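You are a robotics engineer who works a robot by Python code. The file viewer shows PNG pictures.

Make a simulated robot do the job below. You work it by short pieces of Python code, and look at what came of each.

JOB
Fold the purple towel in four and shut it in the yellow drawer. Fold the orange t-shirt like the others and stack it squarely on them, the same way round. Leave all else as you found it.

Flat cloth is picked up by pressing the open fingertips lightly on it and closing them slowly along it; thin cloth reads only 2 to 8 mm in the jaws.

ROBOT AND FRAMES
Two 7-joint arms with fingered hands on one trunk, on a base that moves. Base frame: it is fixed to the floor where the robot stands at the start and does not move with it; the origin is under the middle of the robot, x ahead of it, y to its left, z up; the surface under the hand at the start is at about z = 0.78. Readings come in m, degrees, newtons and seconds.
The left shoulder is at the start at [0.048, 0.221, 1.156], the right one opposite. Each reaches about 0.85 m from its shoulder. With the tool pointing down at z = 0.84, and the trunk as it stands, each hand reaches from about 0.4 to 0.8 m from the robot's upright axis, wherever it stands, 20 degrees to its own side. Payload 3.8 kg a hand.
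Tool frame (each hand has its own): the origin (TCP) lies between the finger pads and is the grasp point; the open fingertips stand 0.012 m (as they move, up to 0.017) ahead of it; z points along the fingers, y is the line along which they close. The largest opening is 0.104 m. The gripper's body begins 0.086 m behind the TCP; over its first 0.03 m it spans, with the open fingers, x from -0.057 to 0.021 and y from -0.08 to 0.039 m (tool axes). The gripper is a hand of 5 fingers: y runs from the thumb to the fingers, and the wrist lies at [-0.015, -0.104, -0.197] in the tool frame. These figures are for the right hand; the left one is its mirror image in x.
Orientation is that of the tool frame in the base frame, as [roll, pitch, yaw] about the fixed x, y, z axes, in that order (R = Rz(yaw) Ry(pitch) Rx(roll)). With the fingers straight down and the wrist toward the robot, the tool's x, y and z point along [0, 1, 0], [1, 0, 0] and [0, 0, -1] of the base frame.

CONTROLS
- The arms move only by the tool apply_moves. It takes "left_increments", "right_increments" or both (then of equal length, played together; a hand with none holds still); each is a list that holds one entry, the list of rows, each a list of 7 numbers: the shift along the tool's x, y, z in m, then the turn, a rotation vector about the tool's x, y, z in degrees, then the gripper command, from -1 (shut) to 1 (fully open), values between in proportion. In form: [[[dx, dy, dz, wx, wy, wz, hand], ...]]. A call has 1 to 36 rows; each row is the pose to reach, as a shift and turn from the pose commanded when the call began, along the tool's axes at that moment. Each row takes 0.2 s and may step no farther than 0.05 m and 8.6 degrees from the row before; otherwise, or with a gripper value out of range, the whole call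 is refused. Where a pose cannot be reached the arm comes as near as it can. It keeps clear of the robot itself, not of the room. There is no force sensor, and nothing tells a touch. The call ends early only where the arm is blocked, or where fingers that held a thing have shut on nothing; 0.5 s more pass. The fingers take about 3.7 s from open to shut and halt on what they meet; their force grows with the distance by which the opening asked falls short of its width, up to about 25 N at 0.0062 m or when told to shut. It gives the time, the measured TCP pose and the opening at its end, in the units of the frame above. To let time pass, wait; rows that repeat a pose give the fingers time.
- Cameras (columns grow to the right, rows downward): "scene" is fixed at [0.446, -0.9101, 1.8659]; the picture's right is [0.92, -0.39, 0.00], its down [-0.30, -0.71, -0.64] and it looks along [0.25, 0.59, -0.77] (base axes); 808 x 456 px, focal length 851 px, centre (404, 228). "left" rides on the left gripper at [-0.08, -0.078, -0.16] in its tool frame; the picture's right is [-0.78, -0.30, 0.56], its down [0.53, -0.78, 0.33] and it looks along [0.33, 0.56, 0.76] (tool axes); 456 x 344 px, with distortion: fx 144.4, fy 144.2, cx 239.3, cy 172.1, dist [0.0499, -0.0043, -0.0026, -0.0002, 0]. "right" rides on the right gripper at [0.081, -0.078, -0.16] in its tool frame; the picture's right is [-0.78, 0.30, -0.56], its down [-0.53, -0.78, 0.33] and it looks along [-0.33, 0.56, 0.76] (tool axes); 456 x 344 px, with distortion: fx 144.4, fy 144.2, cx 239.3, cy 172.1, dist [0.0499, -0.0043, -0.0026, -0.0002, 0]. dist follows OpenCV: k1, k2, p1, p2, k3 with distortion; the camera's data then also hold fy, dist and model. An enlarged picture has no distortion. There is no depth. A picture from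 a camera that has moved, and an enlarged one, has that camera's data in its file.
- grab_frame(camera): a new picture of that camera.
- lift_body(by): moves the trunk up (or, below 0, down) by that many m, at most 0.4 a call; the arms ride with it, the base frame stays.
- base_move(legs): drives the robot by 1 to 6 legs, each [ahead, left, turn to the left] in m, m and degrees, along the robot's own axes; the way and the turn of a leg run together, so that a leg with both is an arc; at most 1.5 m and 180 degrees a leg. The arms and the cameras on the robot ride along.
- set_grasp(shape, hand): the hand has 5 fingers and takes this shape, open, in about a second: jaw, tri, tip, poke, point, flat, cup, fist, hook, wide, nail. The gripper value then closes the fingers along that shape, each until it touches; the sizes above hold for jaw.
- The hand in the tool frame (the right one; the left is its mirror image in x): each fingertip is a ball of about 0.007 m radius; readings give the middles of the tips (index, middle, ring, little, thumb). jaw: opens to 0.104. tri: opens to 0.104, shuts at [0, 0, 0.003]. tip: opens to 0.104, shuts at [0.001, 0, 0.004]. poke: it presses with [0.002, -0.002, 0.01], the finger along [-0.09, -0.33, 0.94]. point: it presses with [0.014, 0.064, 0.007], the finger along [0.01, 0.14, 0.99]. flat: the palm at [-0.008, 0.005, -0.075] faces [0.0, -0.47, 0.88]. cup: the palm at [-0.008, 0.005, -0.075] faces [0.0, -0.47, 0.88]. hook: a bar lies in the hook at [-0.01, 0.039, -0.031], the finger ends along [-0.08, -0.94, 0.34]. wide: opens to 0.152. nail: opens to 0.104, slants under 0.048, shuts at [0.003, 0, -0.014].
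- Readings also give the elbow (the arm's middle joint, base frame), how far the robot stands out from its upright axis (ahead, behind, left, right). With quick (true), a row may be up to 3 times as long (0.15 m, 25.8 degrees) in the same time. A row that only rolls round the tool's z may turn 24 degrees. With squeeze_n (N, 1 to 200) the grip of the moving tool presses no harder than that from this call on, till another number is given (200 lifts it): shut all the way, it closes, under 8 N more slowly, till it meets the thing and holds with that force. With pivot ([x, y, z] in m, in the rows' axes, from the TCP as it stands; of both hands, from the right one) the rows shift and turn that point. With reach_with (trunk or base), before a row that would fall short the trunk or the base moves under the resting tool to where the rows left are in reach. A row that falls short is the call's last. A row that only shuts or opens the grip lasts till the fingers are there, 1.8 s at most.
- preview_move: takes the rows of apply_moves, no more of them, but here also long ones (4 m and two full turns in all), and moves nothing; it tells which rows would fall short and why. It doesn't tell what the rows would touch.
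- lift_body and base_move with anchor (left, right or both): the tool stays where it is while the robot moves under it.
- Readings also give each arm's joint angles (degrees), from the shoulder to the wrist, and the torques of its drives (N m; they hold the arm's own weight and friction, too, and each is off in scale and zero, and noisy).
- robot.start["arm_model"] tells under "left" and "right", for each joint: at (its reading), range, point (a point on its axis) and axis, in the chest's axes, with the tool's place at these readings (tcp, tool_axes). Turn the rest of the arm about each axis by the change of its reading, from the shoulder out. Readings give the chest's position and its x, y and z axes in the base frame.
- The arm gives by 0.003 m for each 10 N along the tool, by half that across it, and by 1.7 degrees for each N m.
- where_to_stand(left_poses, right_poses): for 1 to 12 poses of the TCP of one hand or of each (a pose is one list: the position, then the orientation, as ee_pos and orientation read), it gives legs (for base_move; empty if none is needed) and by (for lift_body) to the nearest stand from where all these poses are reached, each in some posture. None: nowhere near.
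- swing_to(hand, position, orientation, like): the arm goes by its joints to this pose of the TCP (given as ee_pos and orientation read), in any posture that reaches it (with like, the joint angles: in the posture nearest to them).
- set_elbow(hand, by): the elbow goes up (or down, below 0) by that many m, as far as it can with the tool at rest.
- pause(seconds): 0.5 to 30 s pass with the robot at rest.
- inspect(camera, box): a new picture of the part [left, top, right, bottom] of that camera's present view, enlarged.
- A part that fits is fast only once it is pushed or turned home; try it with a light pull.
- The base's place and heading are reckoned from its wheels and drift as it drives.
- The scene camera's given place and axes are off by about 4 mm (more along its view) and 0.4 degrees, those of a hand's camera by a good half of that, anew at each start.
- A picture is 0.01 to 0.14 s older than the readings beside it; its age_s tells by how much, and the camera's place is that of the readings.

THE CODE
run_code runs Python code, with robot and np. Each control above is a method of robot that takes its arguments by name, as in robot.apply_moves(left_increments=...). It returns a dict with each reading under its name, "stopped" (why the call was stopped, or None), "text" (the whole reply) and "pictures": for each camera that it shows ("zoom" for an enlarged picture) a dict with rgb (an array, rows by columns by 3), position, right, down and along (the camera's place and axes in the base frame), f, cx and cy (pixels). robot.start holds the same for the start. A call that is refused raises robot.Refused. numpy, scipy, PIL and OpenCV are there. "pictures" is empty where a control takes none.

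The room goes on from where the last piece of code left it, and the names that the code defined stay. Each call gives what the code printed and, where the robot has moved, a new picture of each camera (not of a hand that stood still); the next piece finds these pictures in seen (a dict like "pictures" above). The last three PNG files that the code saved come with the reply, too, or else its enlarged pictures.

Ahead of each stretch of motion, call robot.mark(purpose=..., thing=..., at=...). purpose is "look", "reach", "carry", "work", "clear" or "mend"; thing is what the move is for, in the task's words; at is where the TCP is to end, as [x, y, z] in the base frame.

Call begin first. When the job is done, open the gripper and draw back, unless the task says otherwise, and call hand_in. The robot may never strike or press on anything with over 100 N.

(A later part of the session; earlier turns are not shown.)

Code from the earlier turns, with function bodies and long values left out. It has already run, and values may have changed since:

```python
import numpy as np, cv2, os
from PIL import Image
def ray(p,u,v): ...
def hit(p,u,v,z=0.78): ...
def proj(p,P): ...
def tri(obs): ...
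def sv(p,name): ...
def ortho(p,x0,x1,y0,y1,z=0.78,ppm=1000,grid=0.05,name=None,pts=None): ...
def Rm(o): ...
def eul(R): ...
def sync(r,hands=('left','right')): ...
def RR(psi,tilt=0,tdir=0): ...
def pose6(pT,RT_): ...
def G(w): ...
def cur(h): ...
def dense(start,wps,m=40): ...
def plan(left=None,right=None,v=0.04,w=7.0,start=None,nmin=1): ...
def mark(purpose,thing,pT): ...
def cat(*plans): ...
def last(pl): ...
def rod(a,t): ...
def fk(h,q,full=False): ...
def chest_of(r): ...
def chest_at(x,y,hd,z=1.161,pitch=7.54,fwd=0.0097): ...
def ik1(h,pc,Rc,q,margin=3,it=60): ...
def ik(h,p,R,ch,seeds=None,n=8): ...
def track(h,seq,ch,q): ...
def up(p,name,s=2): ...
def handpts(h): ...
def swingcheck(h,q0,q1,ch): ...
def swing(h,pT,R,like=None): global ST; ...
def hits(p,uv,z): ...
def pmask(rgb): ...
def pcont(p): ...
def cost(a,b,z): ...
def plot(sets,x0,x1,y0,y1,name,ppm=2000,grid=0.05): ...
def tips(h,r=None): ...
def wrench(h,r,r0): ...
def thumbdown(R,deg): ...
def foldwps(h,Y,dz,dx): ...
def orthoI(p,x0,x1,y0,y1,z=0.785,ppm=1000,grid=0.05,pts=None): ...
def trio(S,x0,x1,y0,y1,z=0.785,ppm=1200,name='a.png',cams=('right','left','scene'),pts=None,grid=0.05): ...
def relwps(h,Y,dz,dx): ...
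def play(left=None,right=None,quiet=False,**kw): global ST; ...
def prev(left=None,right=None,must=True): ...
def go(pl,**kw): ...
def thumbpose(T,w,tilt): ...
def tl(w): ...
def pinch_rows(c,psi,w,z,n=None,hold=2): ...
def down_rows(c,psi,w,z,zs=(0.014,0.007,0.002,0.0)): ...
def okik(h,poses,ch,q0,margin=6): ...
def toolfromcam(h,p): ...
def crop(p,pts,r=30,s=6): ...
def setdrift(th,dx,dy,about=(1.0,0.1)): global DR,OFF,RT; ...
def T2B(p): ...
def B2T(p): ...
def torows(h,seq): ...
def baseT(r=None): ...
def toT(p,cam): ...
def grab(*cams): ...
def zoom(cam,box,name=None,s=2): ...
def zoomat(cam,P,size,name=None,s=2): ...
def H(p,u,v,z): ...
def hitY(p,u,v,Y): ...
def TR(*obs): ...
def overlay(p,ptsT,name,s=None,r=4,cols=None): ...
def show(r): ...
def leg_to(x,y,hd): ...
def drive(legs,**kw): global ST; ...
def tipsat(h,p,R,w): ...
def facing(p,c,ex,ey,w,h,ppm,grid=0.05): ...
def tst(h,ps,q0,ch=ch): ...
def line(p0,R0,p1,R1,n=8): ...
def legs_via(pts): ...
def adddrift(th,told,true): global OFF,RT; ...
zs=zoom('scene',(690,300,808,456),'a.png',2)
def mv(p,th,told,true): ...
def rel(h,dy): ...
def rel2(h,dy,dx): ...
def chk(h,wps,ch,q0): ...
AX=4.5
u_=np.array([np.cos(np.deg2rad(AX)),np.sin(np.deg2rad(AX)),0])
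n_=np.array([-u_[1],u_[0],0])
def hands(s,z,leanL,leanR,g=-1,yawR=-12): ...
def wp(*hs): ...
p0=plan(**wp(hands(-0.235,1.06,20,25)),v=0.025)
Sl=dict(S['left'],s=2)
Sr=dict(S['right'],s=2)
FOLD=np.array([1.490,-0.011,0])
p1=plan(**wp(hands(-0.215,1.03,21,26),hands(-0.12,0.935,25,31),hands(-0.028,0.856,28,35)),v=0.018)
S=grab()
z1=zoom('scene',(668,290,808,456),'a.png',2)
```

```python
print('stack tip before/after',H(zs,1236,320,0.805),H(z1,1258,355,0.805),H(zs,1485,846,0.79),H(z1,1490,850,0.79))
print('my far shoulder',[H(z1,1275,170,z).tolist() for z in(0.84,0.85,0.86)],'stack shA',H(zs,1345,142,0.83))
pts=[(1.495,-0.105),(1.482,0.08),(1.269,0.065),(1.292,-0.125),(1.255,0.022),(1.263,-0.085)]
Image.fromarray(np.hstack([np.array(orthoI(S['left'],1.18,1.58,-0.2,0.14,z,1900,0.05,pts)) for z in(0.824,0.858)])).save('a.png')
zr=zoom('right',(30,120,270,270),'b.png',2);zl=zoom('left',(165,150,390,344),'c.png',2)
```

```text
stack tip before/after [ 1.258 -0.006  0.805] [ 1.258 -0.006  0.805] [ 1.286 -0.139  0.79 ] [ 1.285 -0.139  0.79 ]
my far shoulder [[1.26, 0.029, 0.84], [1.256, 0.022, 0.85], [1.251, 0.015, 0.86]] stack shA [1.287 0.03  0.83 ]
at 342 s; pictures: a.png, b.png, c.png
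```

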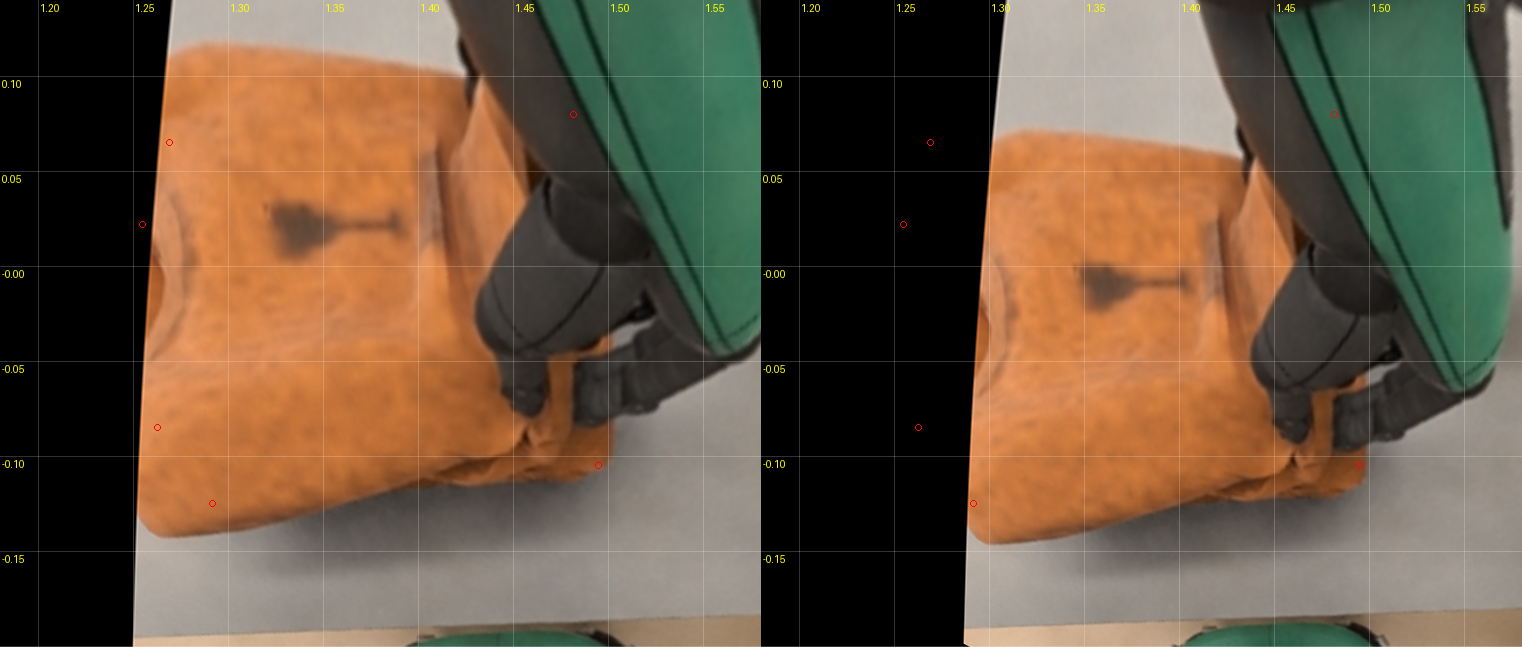

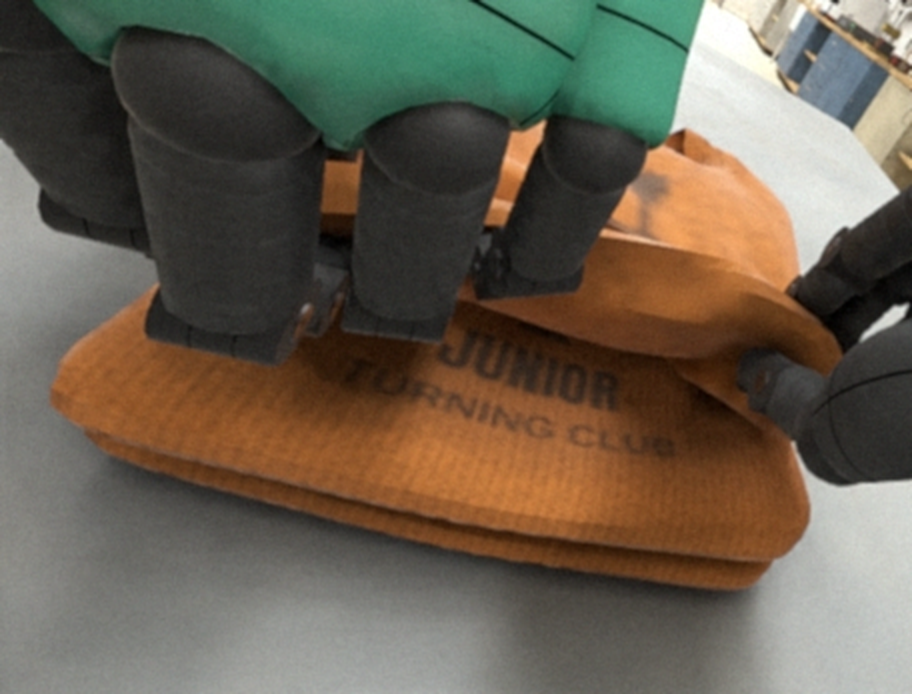

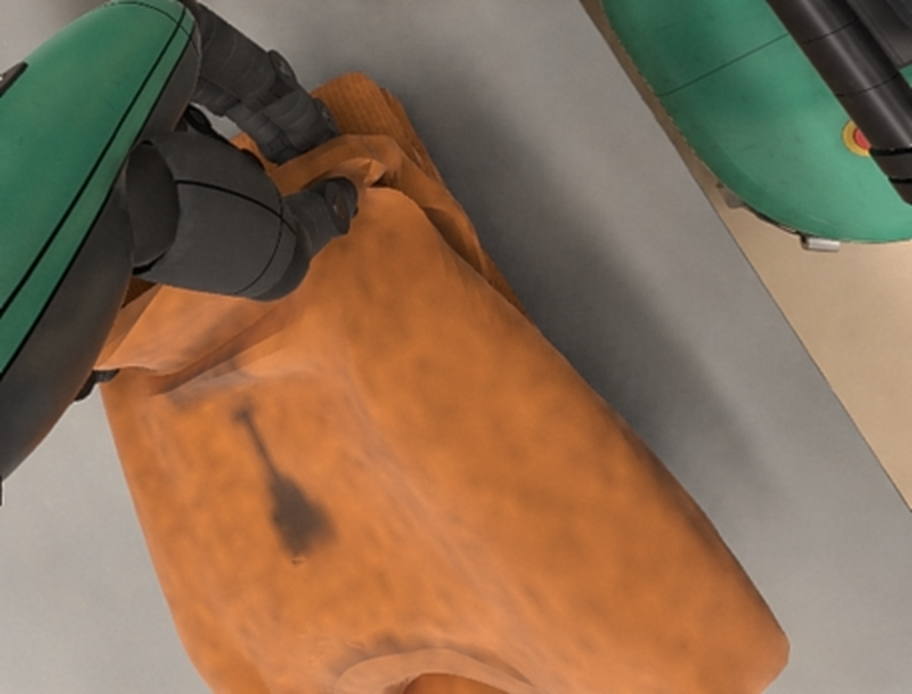

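```python
a=plan(**wp(hands(-0.014,0.852,28,37)),v=0.008)
def hs(s,z,lL,lR,w):
    h=hands(s,z,lL,lR,G(w));o=max(0,w-0.006)/2
    pL,RL,g=h['left'];pR,RRr,_=h['right']
    return dict(left=(pL+RL[:,1]*o*0.7,RL,g),right=(pR+RRr[:,1]*o*0.6,RRr,g))
seq=[hs(-0.014,0.852,28,37,0.028),hs(-0.004,0.853,26,37,0.032),hs(0.010,0.855,24,37,0.032),hs(0.024,0.858,22,36,0.032),hs(0.040,0.865,18,34,0.032)]
b={k:[s[k] for s in seq] for k in('left','right')}
c=plan(left=[((1.52,-0.085,0.92),RR(10,10,185),G(0.05)),((1.36,-0.10,1.02),RR(40),G(0.07)),((1.17,-0.03,1.02),RR(60),G(0.08))],
       right=[((1.515,0.055,0.92),RR(165,22,185),G(0.05)),((1.55,0.03,1.02),RR(135,5,185),G(0.07)),((1.58,0.0,1.02),RR(120),G(0.08))],start=last(b),v=0.04)
prev(**cat(a,b,c))
r=play(**a,quiet=True)
mark('clear','orange t-shirt',(1.58,0.0,1.02))
r=play(**cat(b,c))
S=grab()
zs1=zoom('scene',(690,280,808,456),'a.png',2)
zr=zoomat('right',(1.38,-0.02,0.84),0.36,'b.png',2);zl=zoomat('left',(1.38,-0.02,0.84),0.36,'c.png',2)
```

```text
[23 rows] every row is in reach
t=347.2 stop=None base=[ 1.351 -0.505 92.93 ]
 left: [ 1.17  -0.031  1.021] err[-0.5 -1.1  0.8] y[ 0.5   0.86 -0.  ] z[-0. -0. -1.] w=0.0809 q=[87, 64, -70, 120, 78, -67, 23]
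 right: [ 1.58e+00 -1.00e-03  1.02e+00] err[ 0.5 -1.4 -0.2] y[-0.5   0.86  0.01] z[-0.01  0.   -1.  ] w=0.0794 q=[63, 73, -44, 117, 80, -70, 13]
at 347 s; pictures: scene, right, left, a.png, b.png, c.png
```

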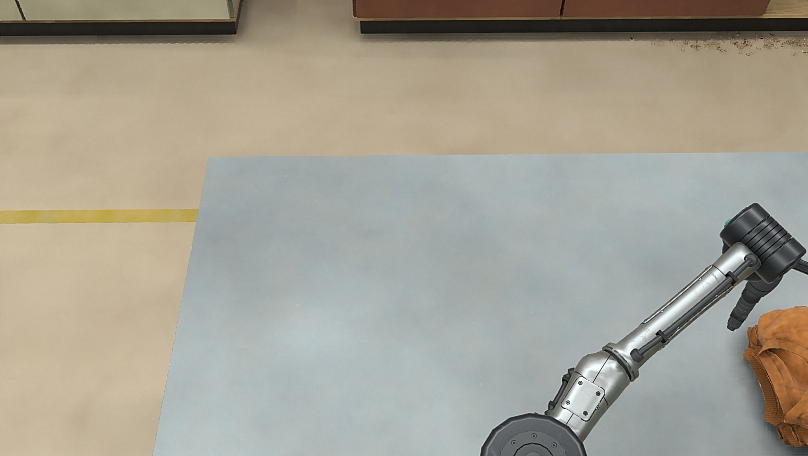

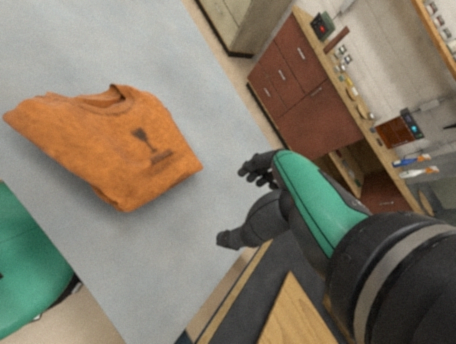

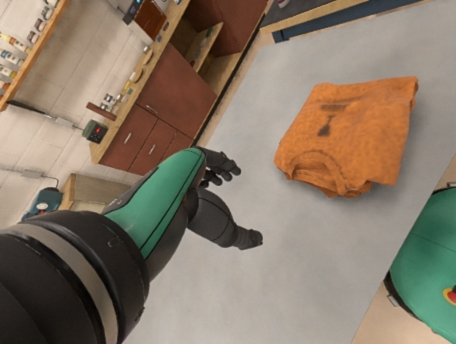

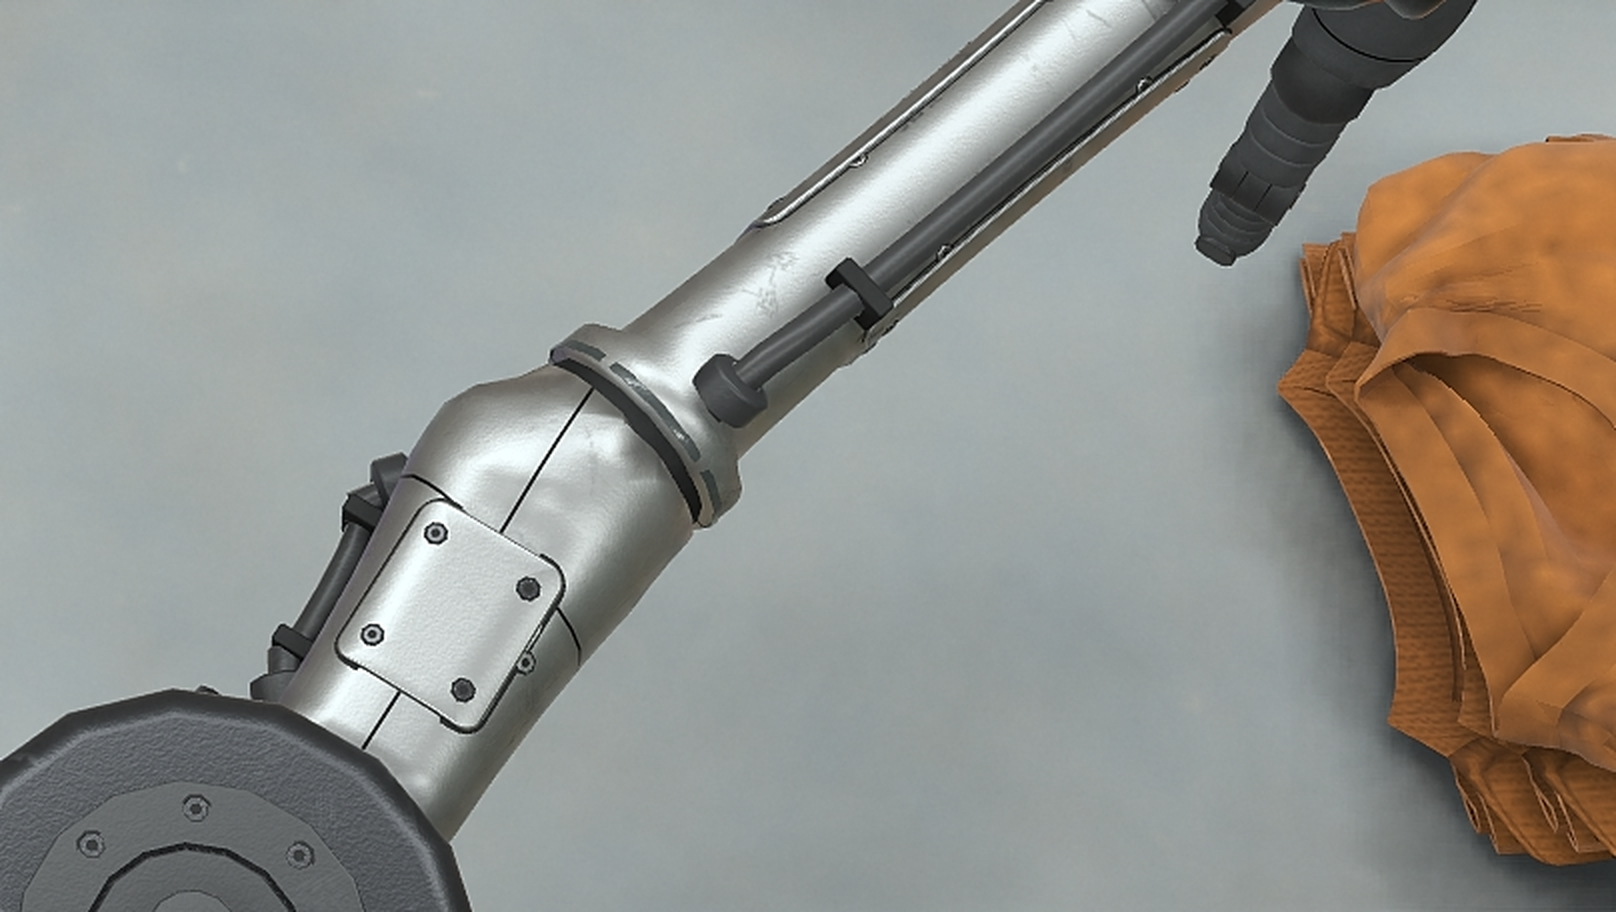

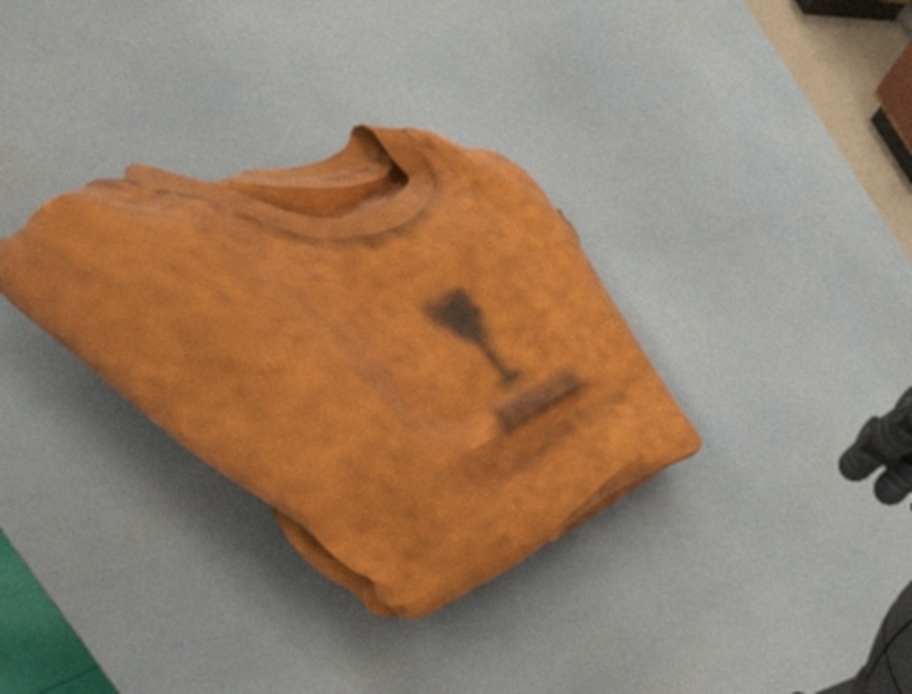

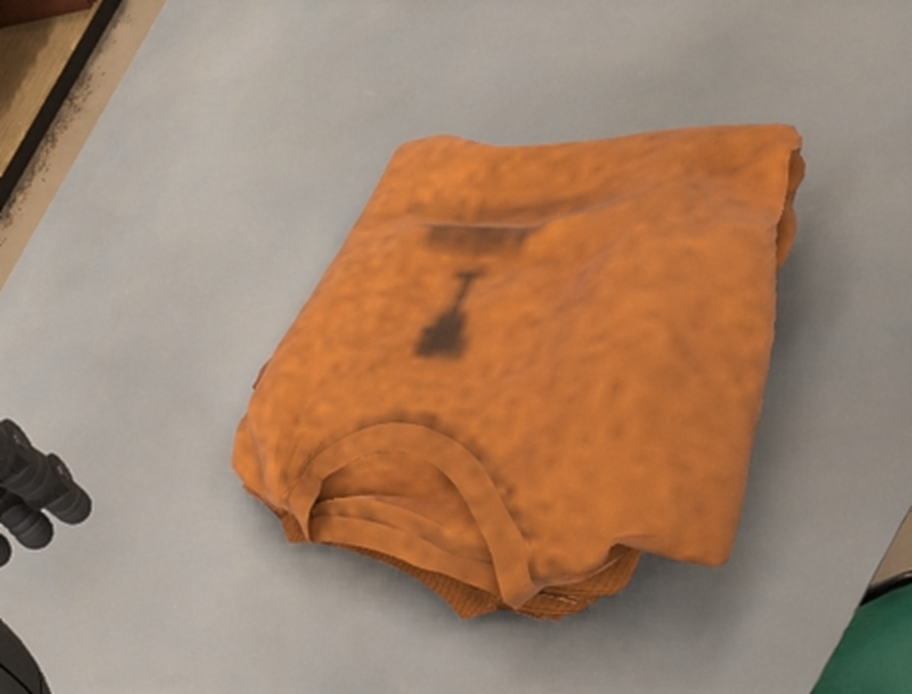

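```python
for nm,(a,b) in dict(shN=((0,250),(725,563)),foldN=((400,612),(798,133)),foldF=((700,445),(402,143)),tipF=((360,127),(308,540)),tipN=((130,167),(520,608)),foot=((512,377),(470,273)),neck=((335,240),(400,424)),cuff=((562,212),(256,380))).items():
    print(nm,TR((zr,*a),(zl,*b)))
pts=[(1.495,-0.105),(1.482,0.08),(1.269,0.065),(1.292,-0.125),(1.255,0.022),(1.263,-0.085)]
trio(S,1.18,1.58,-0.22,0.14,z=0.86,ppm=1900,name='a.png',cams=('right','left'),pts=pts)
zr2=zoom('right',(0,70,140,220),'b.png',2);zl2=zoom('left',(330,120,425,215),'c.png',2)
```

```text
shN (array([ 1.307, -0.146,  0.855]), 0.0041)
foldN (array([ 1.503, -0.097,  0.85 ]), 0.001)
foldF (array([1.492, 0.075, 0.854]), 0.0002)
tipF (array([ 1.246, -0.   ,  0.846]), 0.002)
tipN (array([ 1.261, -0.097,  0.841]), 0.0032)
foot (array([ 1.413, -0.003,  0.852]), 0.0015)
neck (array([ 1.319, -0.03 ,  0.86 ]), 0.0117)
cuff (array([1.32 , 0.076, 0.856]), 0.0014)
at 347 s; pictures: a.png, b.png, c.png
```

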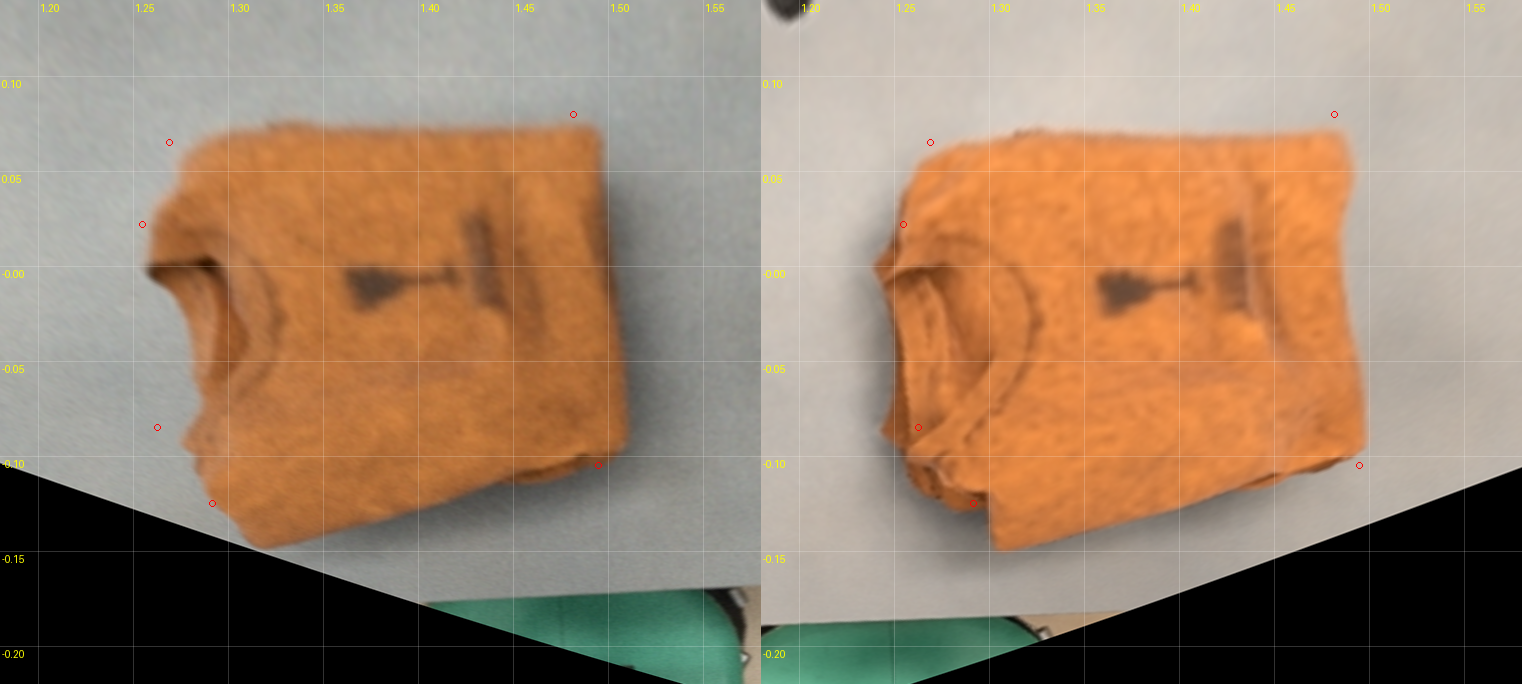

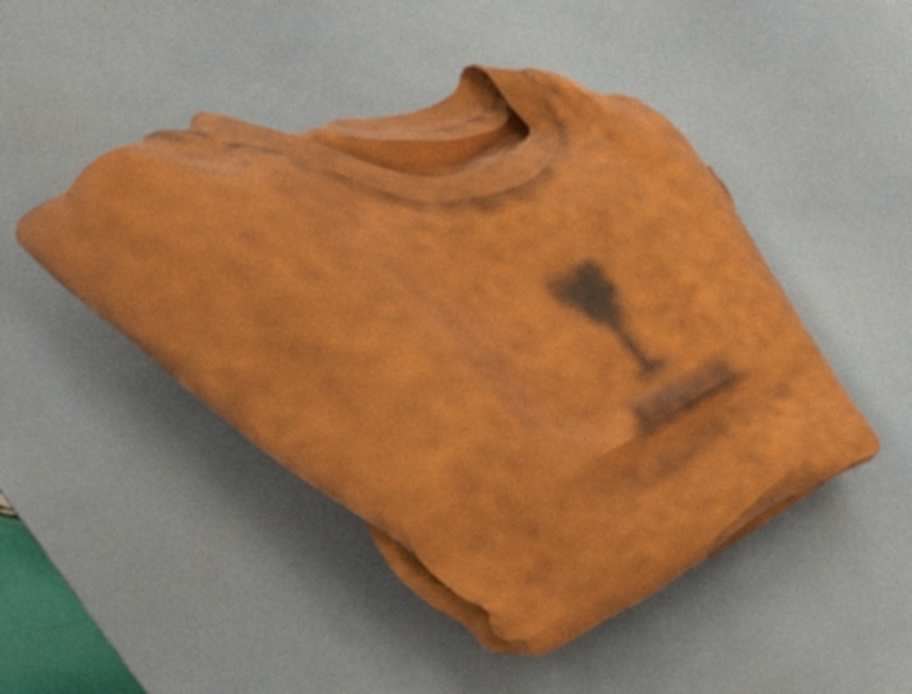

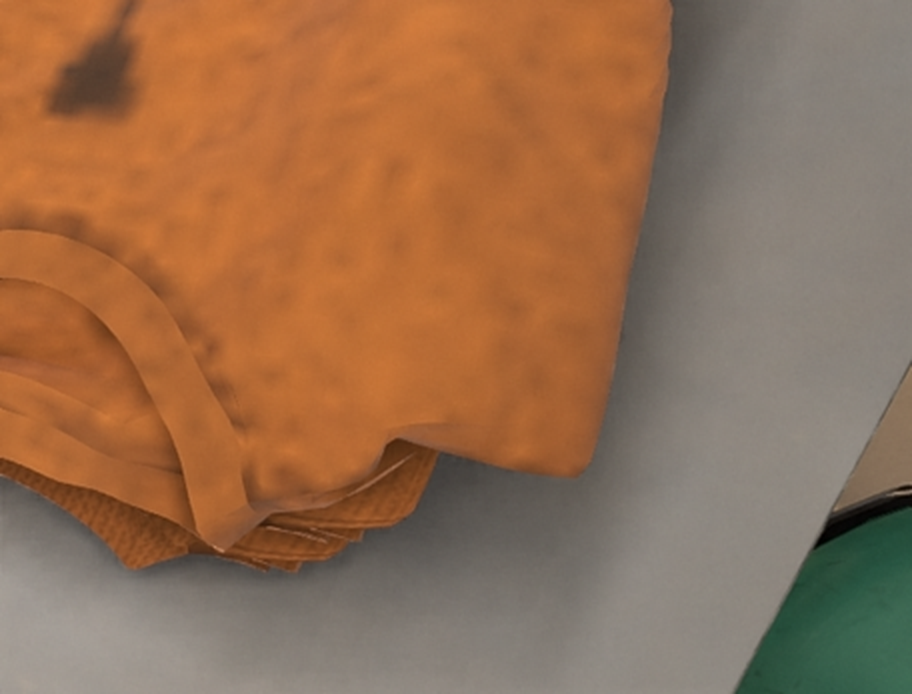

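```python
mark('look','orange t-shirt',(1.15,-0.12,0.865))
pl=plan(left=[((1.15,-0.12,0.865),RR(50,45,50),G(0.05))],v=0.04)
r=go(pl)
S=grab()
zl=zoomat('left',(1.36,-0.08,0.83),0.30,'c.png',2);zl2=zoomat('left',(1.28,-0.07,0.83),0.13,'b.png',2)
zs1=zoom('scene',(720,290,808,456),'a.png',2)
```

```text
[8 rows] every row is in reach
t=352.3 stop=None base=[ 1.351 -0.505 92.93 ]
 left: [ 1.149 -0.121  0.865] err[-0.5 -0.8 -0.4] y[0.45 0.54 0.71] z[ 0.46  0.54 -0.71] w=0.0502 q=[-12, 89, -30, 127, -114, -29, 171]
 right: [ 1.580e+00 -1.000e-03  1.021e+00] err[-0.1 -0.8  0.7] y[-0.5   0.86  0.01] z[-0.  0. -1.] w=0.0794 q=[65, 74, -45, 117, 80, -70, 13]
at 352 s; pictures: scene, left, c.png, b.png, a.png
```

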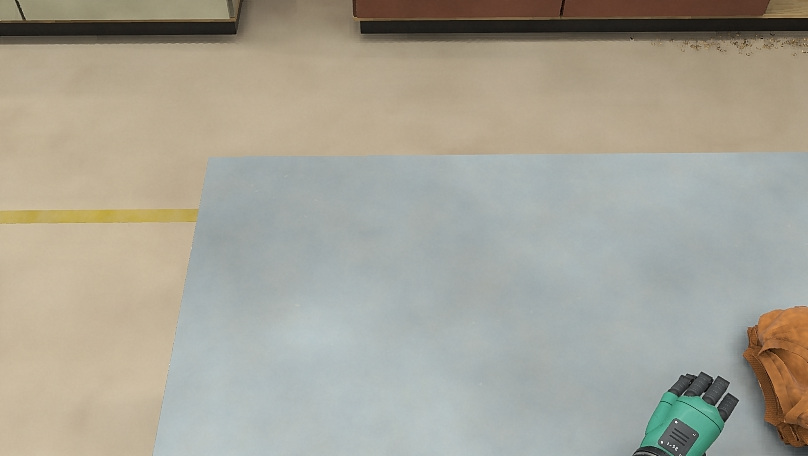

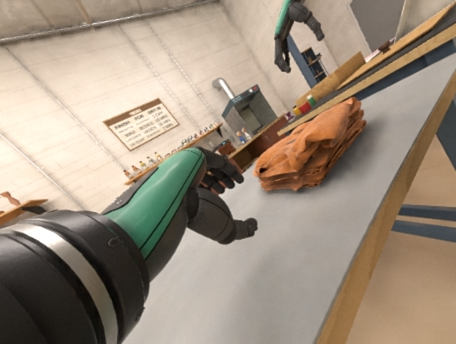

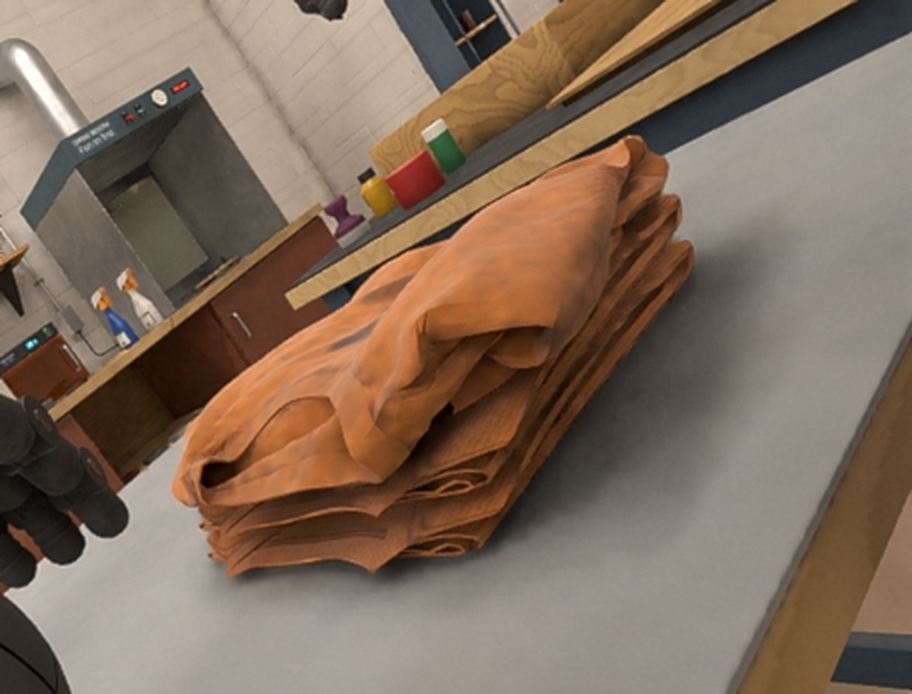

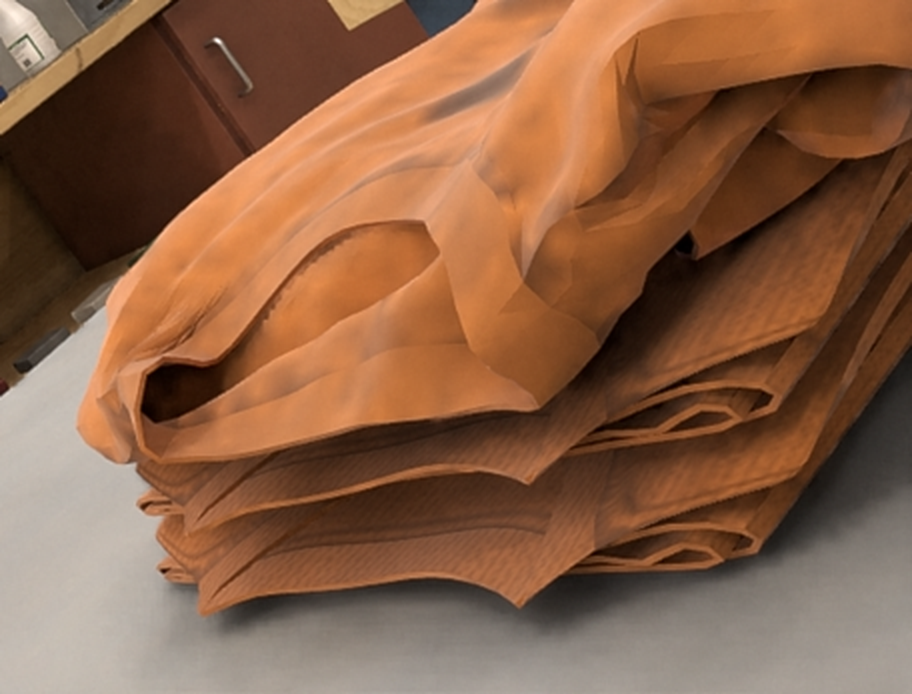

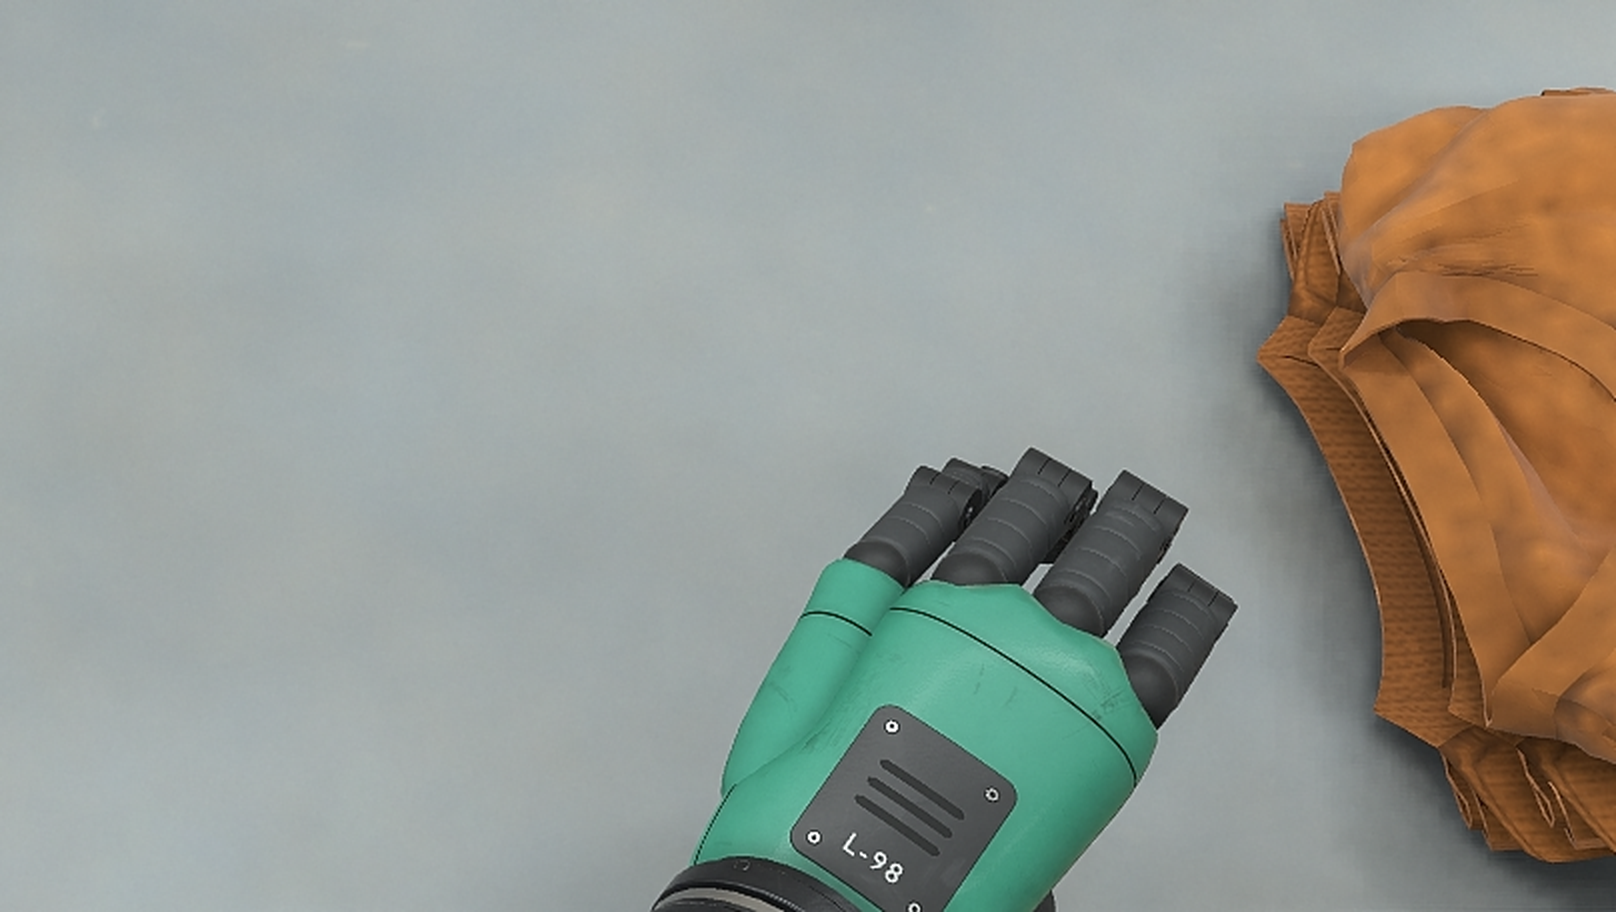

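```python
print('kink',TR((zl,425,316),(zr2,122,150)),'corner',TR((zl,553,328),(zr2,18,232)),'foldN top',TR((zl,632,138),(zr2,500,625)))
for u,v in((440,250),(480,205),(540,175),(600,152)): print((u,v),[hitY(zl,u,v,y).tolist() for y in(-0.12,-0.10,-0.08,-0.06)])
print('hem corner',H(zl2,693,255,0.826),'stack shN',H(zl2,812,325,0.826),'roll',[hitY(zl2,850,155,y).tolist() for y in(-0.14,-0.125,-0.11)])
zl3=zoomat('left',(1.36,-0.115,0.84),0.14,'a.png',2)
```

```text
kink (array([ 1.299, -0.12 ,  0.869]), 0.0036) corner (array([ 1.307, -0.152,  0.846]), 0.0024) foldN top (array([ 1.494, -0.1  ,  0.855]), 0.0028)
(440, 250) [[1.327, -0.12, 0.881], [1.352, -0.1, 0.876], [1.377, -0.08, 0.872], [1.402, -0.06, 0.867]]
(480, 205) [[1.357, -0.12, 0.883], [1.385, -0.1, 0.879], [1.414, -0.08, 0.875], [1.442, -0.06, 0.87]]
(540, 175) [[1.395, -0.12, 0.876], [1.428, -0.1, 0.871], [1.46, -0.08, 0.866], [1.493, -0.06, 0.861]]
(600, 152) [[1.436, -0.12, 0.866], [1.472, -0.1, 0.86], [1.509, -0.08, 0.854], [1.546, -0.06, 0.847]]
hem corner [ 1.307 -0.103  0.826] stack shN [ 1.274 -0.145  0.826] roll [[1.305, -0.14, 0.837], [1.324, -0.125, 0.829], [1.343, -0.11, 0.821]]
at 352 s; pictures: a.png
```

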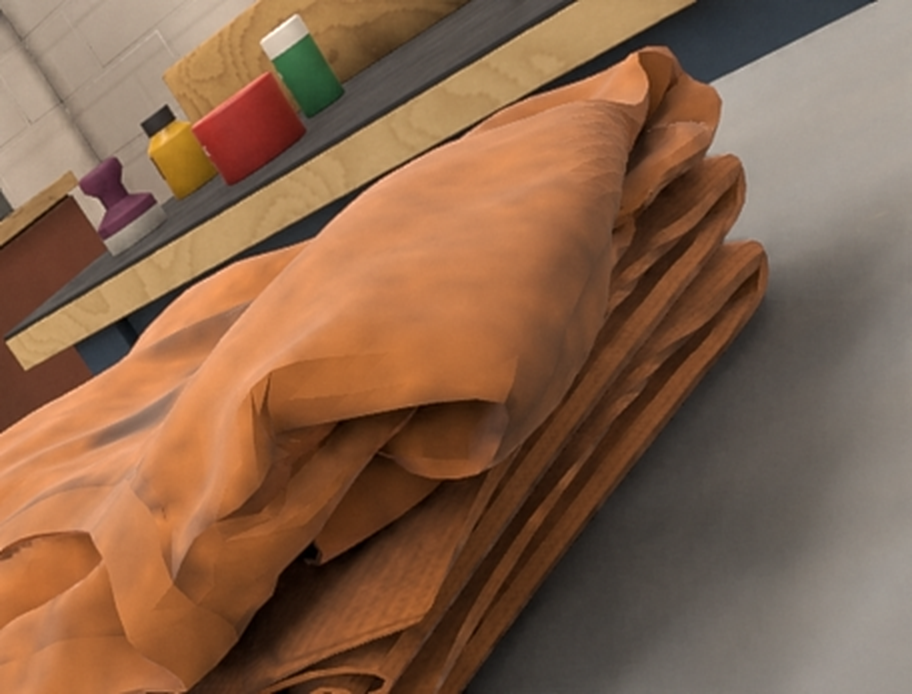

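```python
mark('clear','orange t-shirt',(1.15,-0.38,0.95))
pl=plan(left=[((1.14,-0.11,0.94),RR(50,45,50),1)],right=[((1.585,-0.05,1.02),RR(120),1)],v=0.03,nmin=4)
r=go(pl)
drive([[-0.28,0,0]])
S=grab()
zd=zoomat('right',(0.68,-0.21,0.73),0.5,'a.png',2)
zl=zoomat('left',(1.37,-0.03,0.83),0.36,'b.png',2);zr=zoomat('right',(1.37,-0.03,0.84),0.40,'c.png',2)
```

```text
[4 rows] every row is in reach
t=353.6 stop=None base=[ 1.351 -0.505 92.93 ]
 left: [ 1.14  -0.11   0.941] err[ 0.2 -0.3  0.7] y[0.46 0.54 0.71] z[ 0.46  0.54 -0.71] w=0.0973 q=[-10, 112, -27, 134, -97, -40, 173]
 right: [ 1.584 -0.051  1.02 ] err[-0.5 -1.2  0.1] y[-0.5   0.86  0.01] z[-0.  0. -1.] w=0.098 q=[62, 85, -44, 128, 85, -64, 16]
t=355.7 stop=None base=[ 1.364 -0.783 92.83 ]
 left: [ 1.151 -0.385  0.939] err[0. 0. 0.] y[0.46 0.54 0.71] z[ 0.46  0.54 -0.71] w=0.1022 q=[-10, 112, -27, 134, -97, -40, 173]
 right: [ 1.596 -0.325  1.019] err[0. 0. 0.] y[-0.5   0.86  0.  ] z[-0. -0. -1.] w=0.0961 q=[62, 85, -44, 128, 85, -64, 16]
[0.52, 0.39, 0.57, 0.58]
at 357 s; pictures: scene, right, left, a.png, b.png, c.png
```

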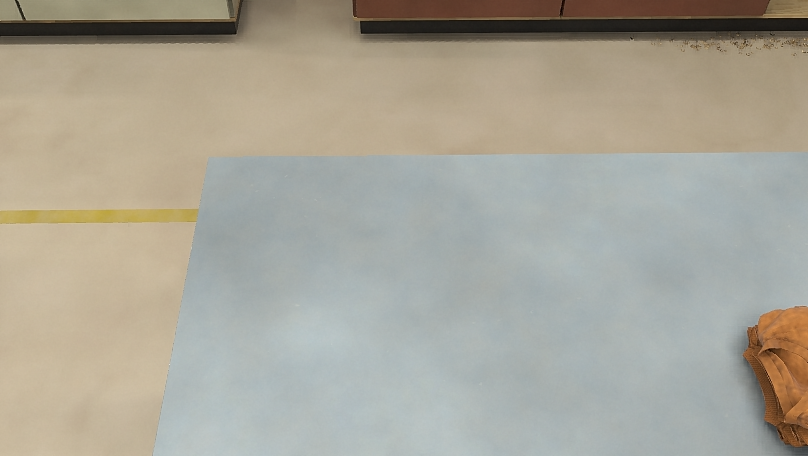

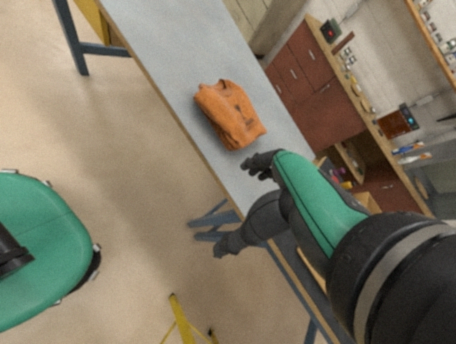

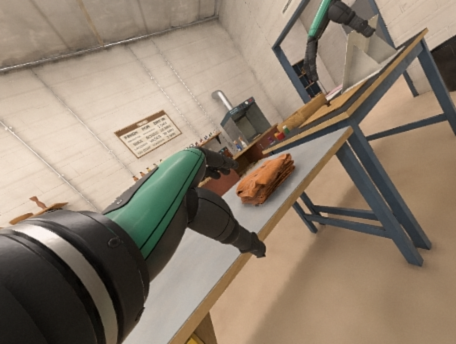

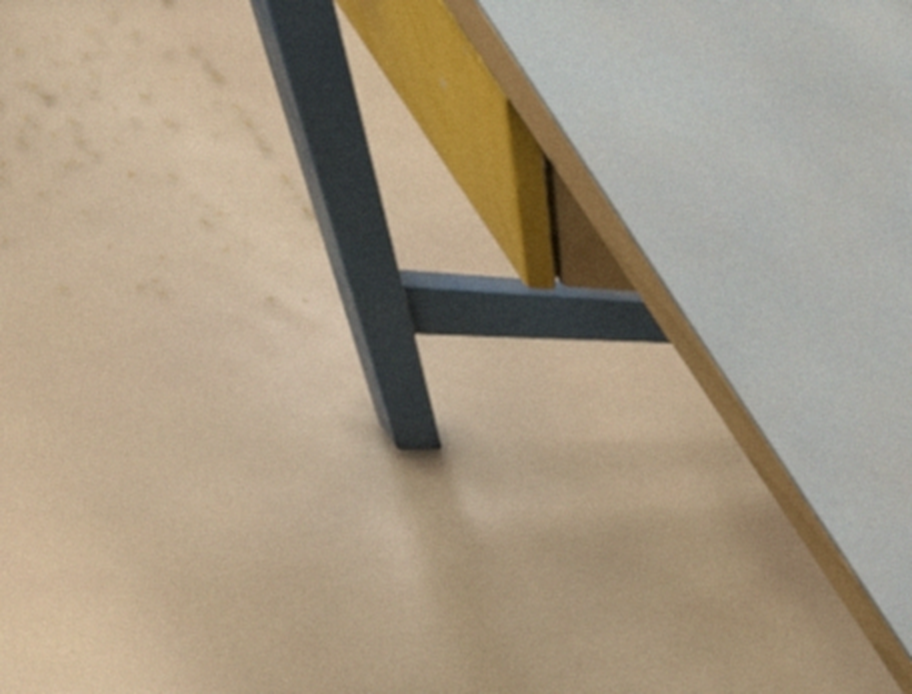

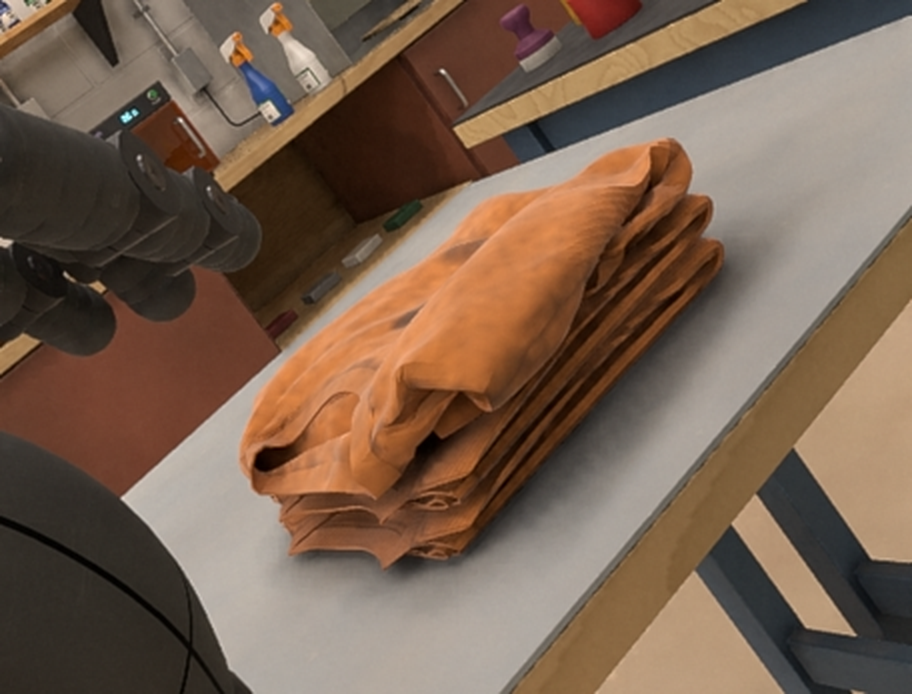

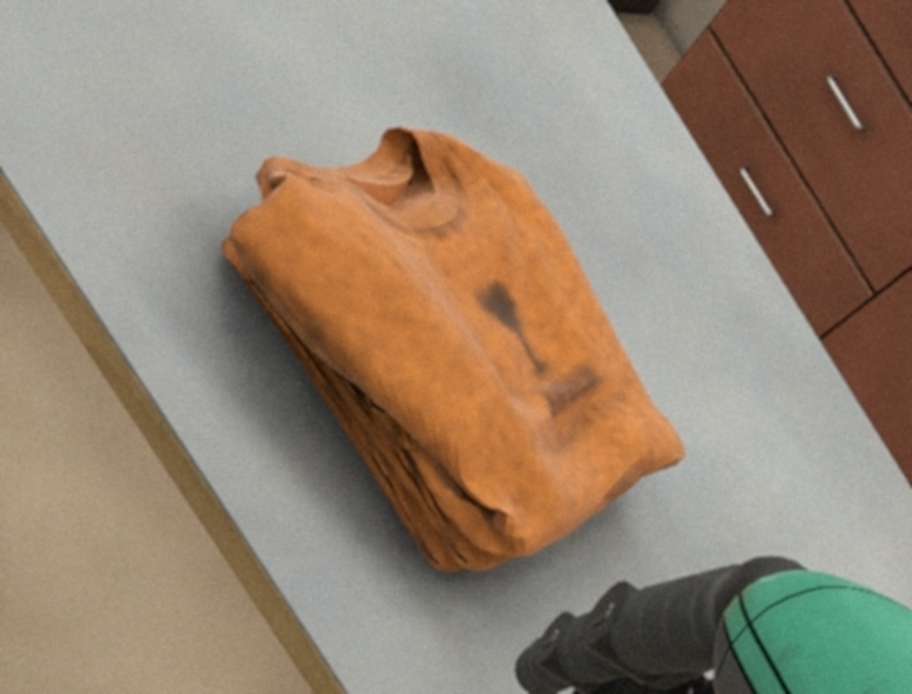

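Request:
hand_in()

```text
Handed in.
```

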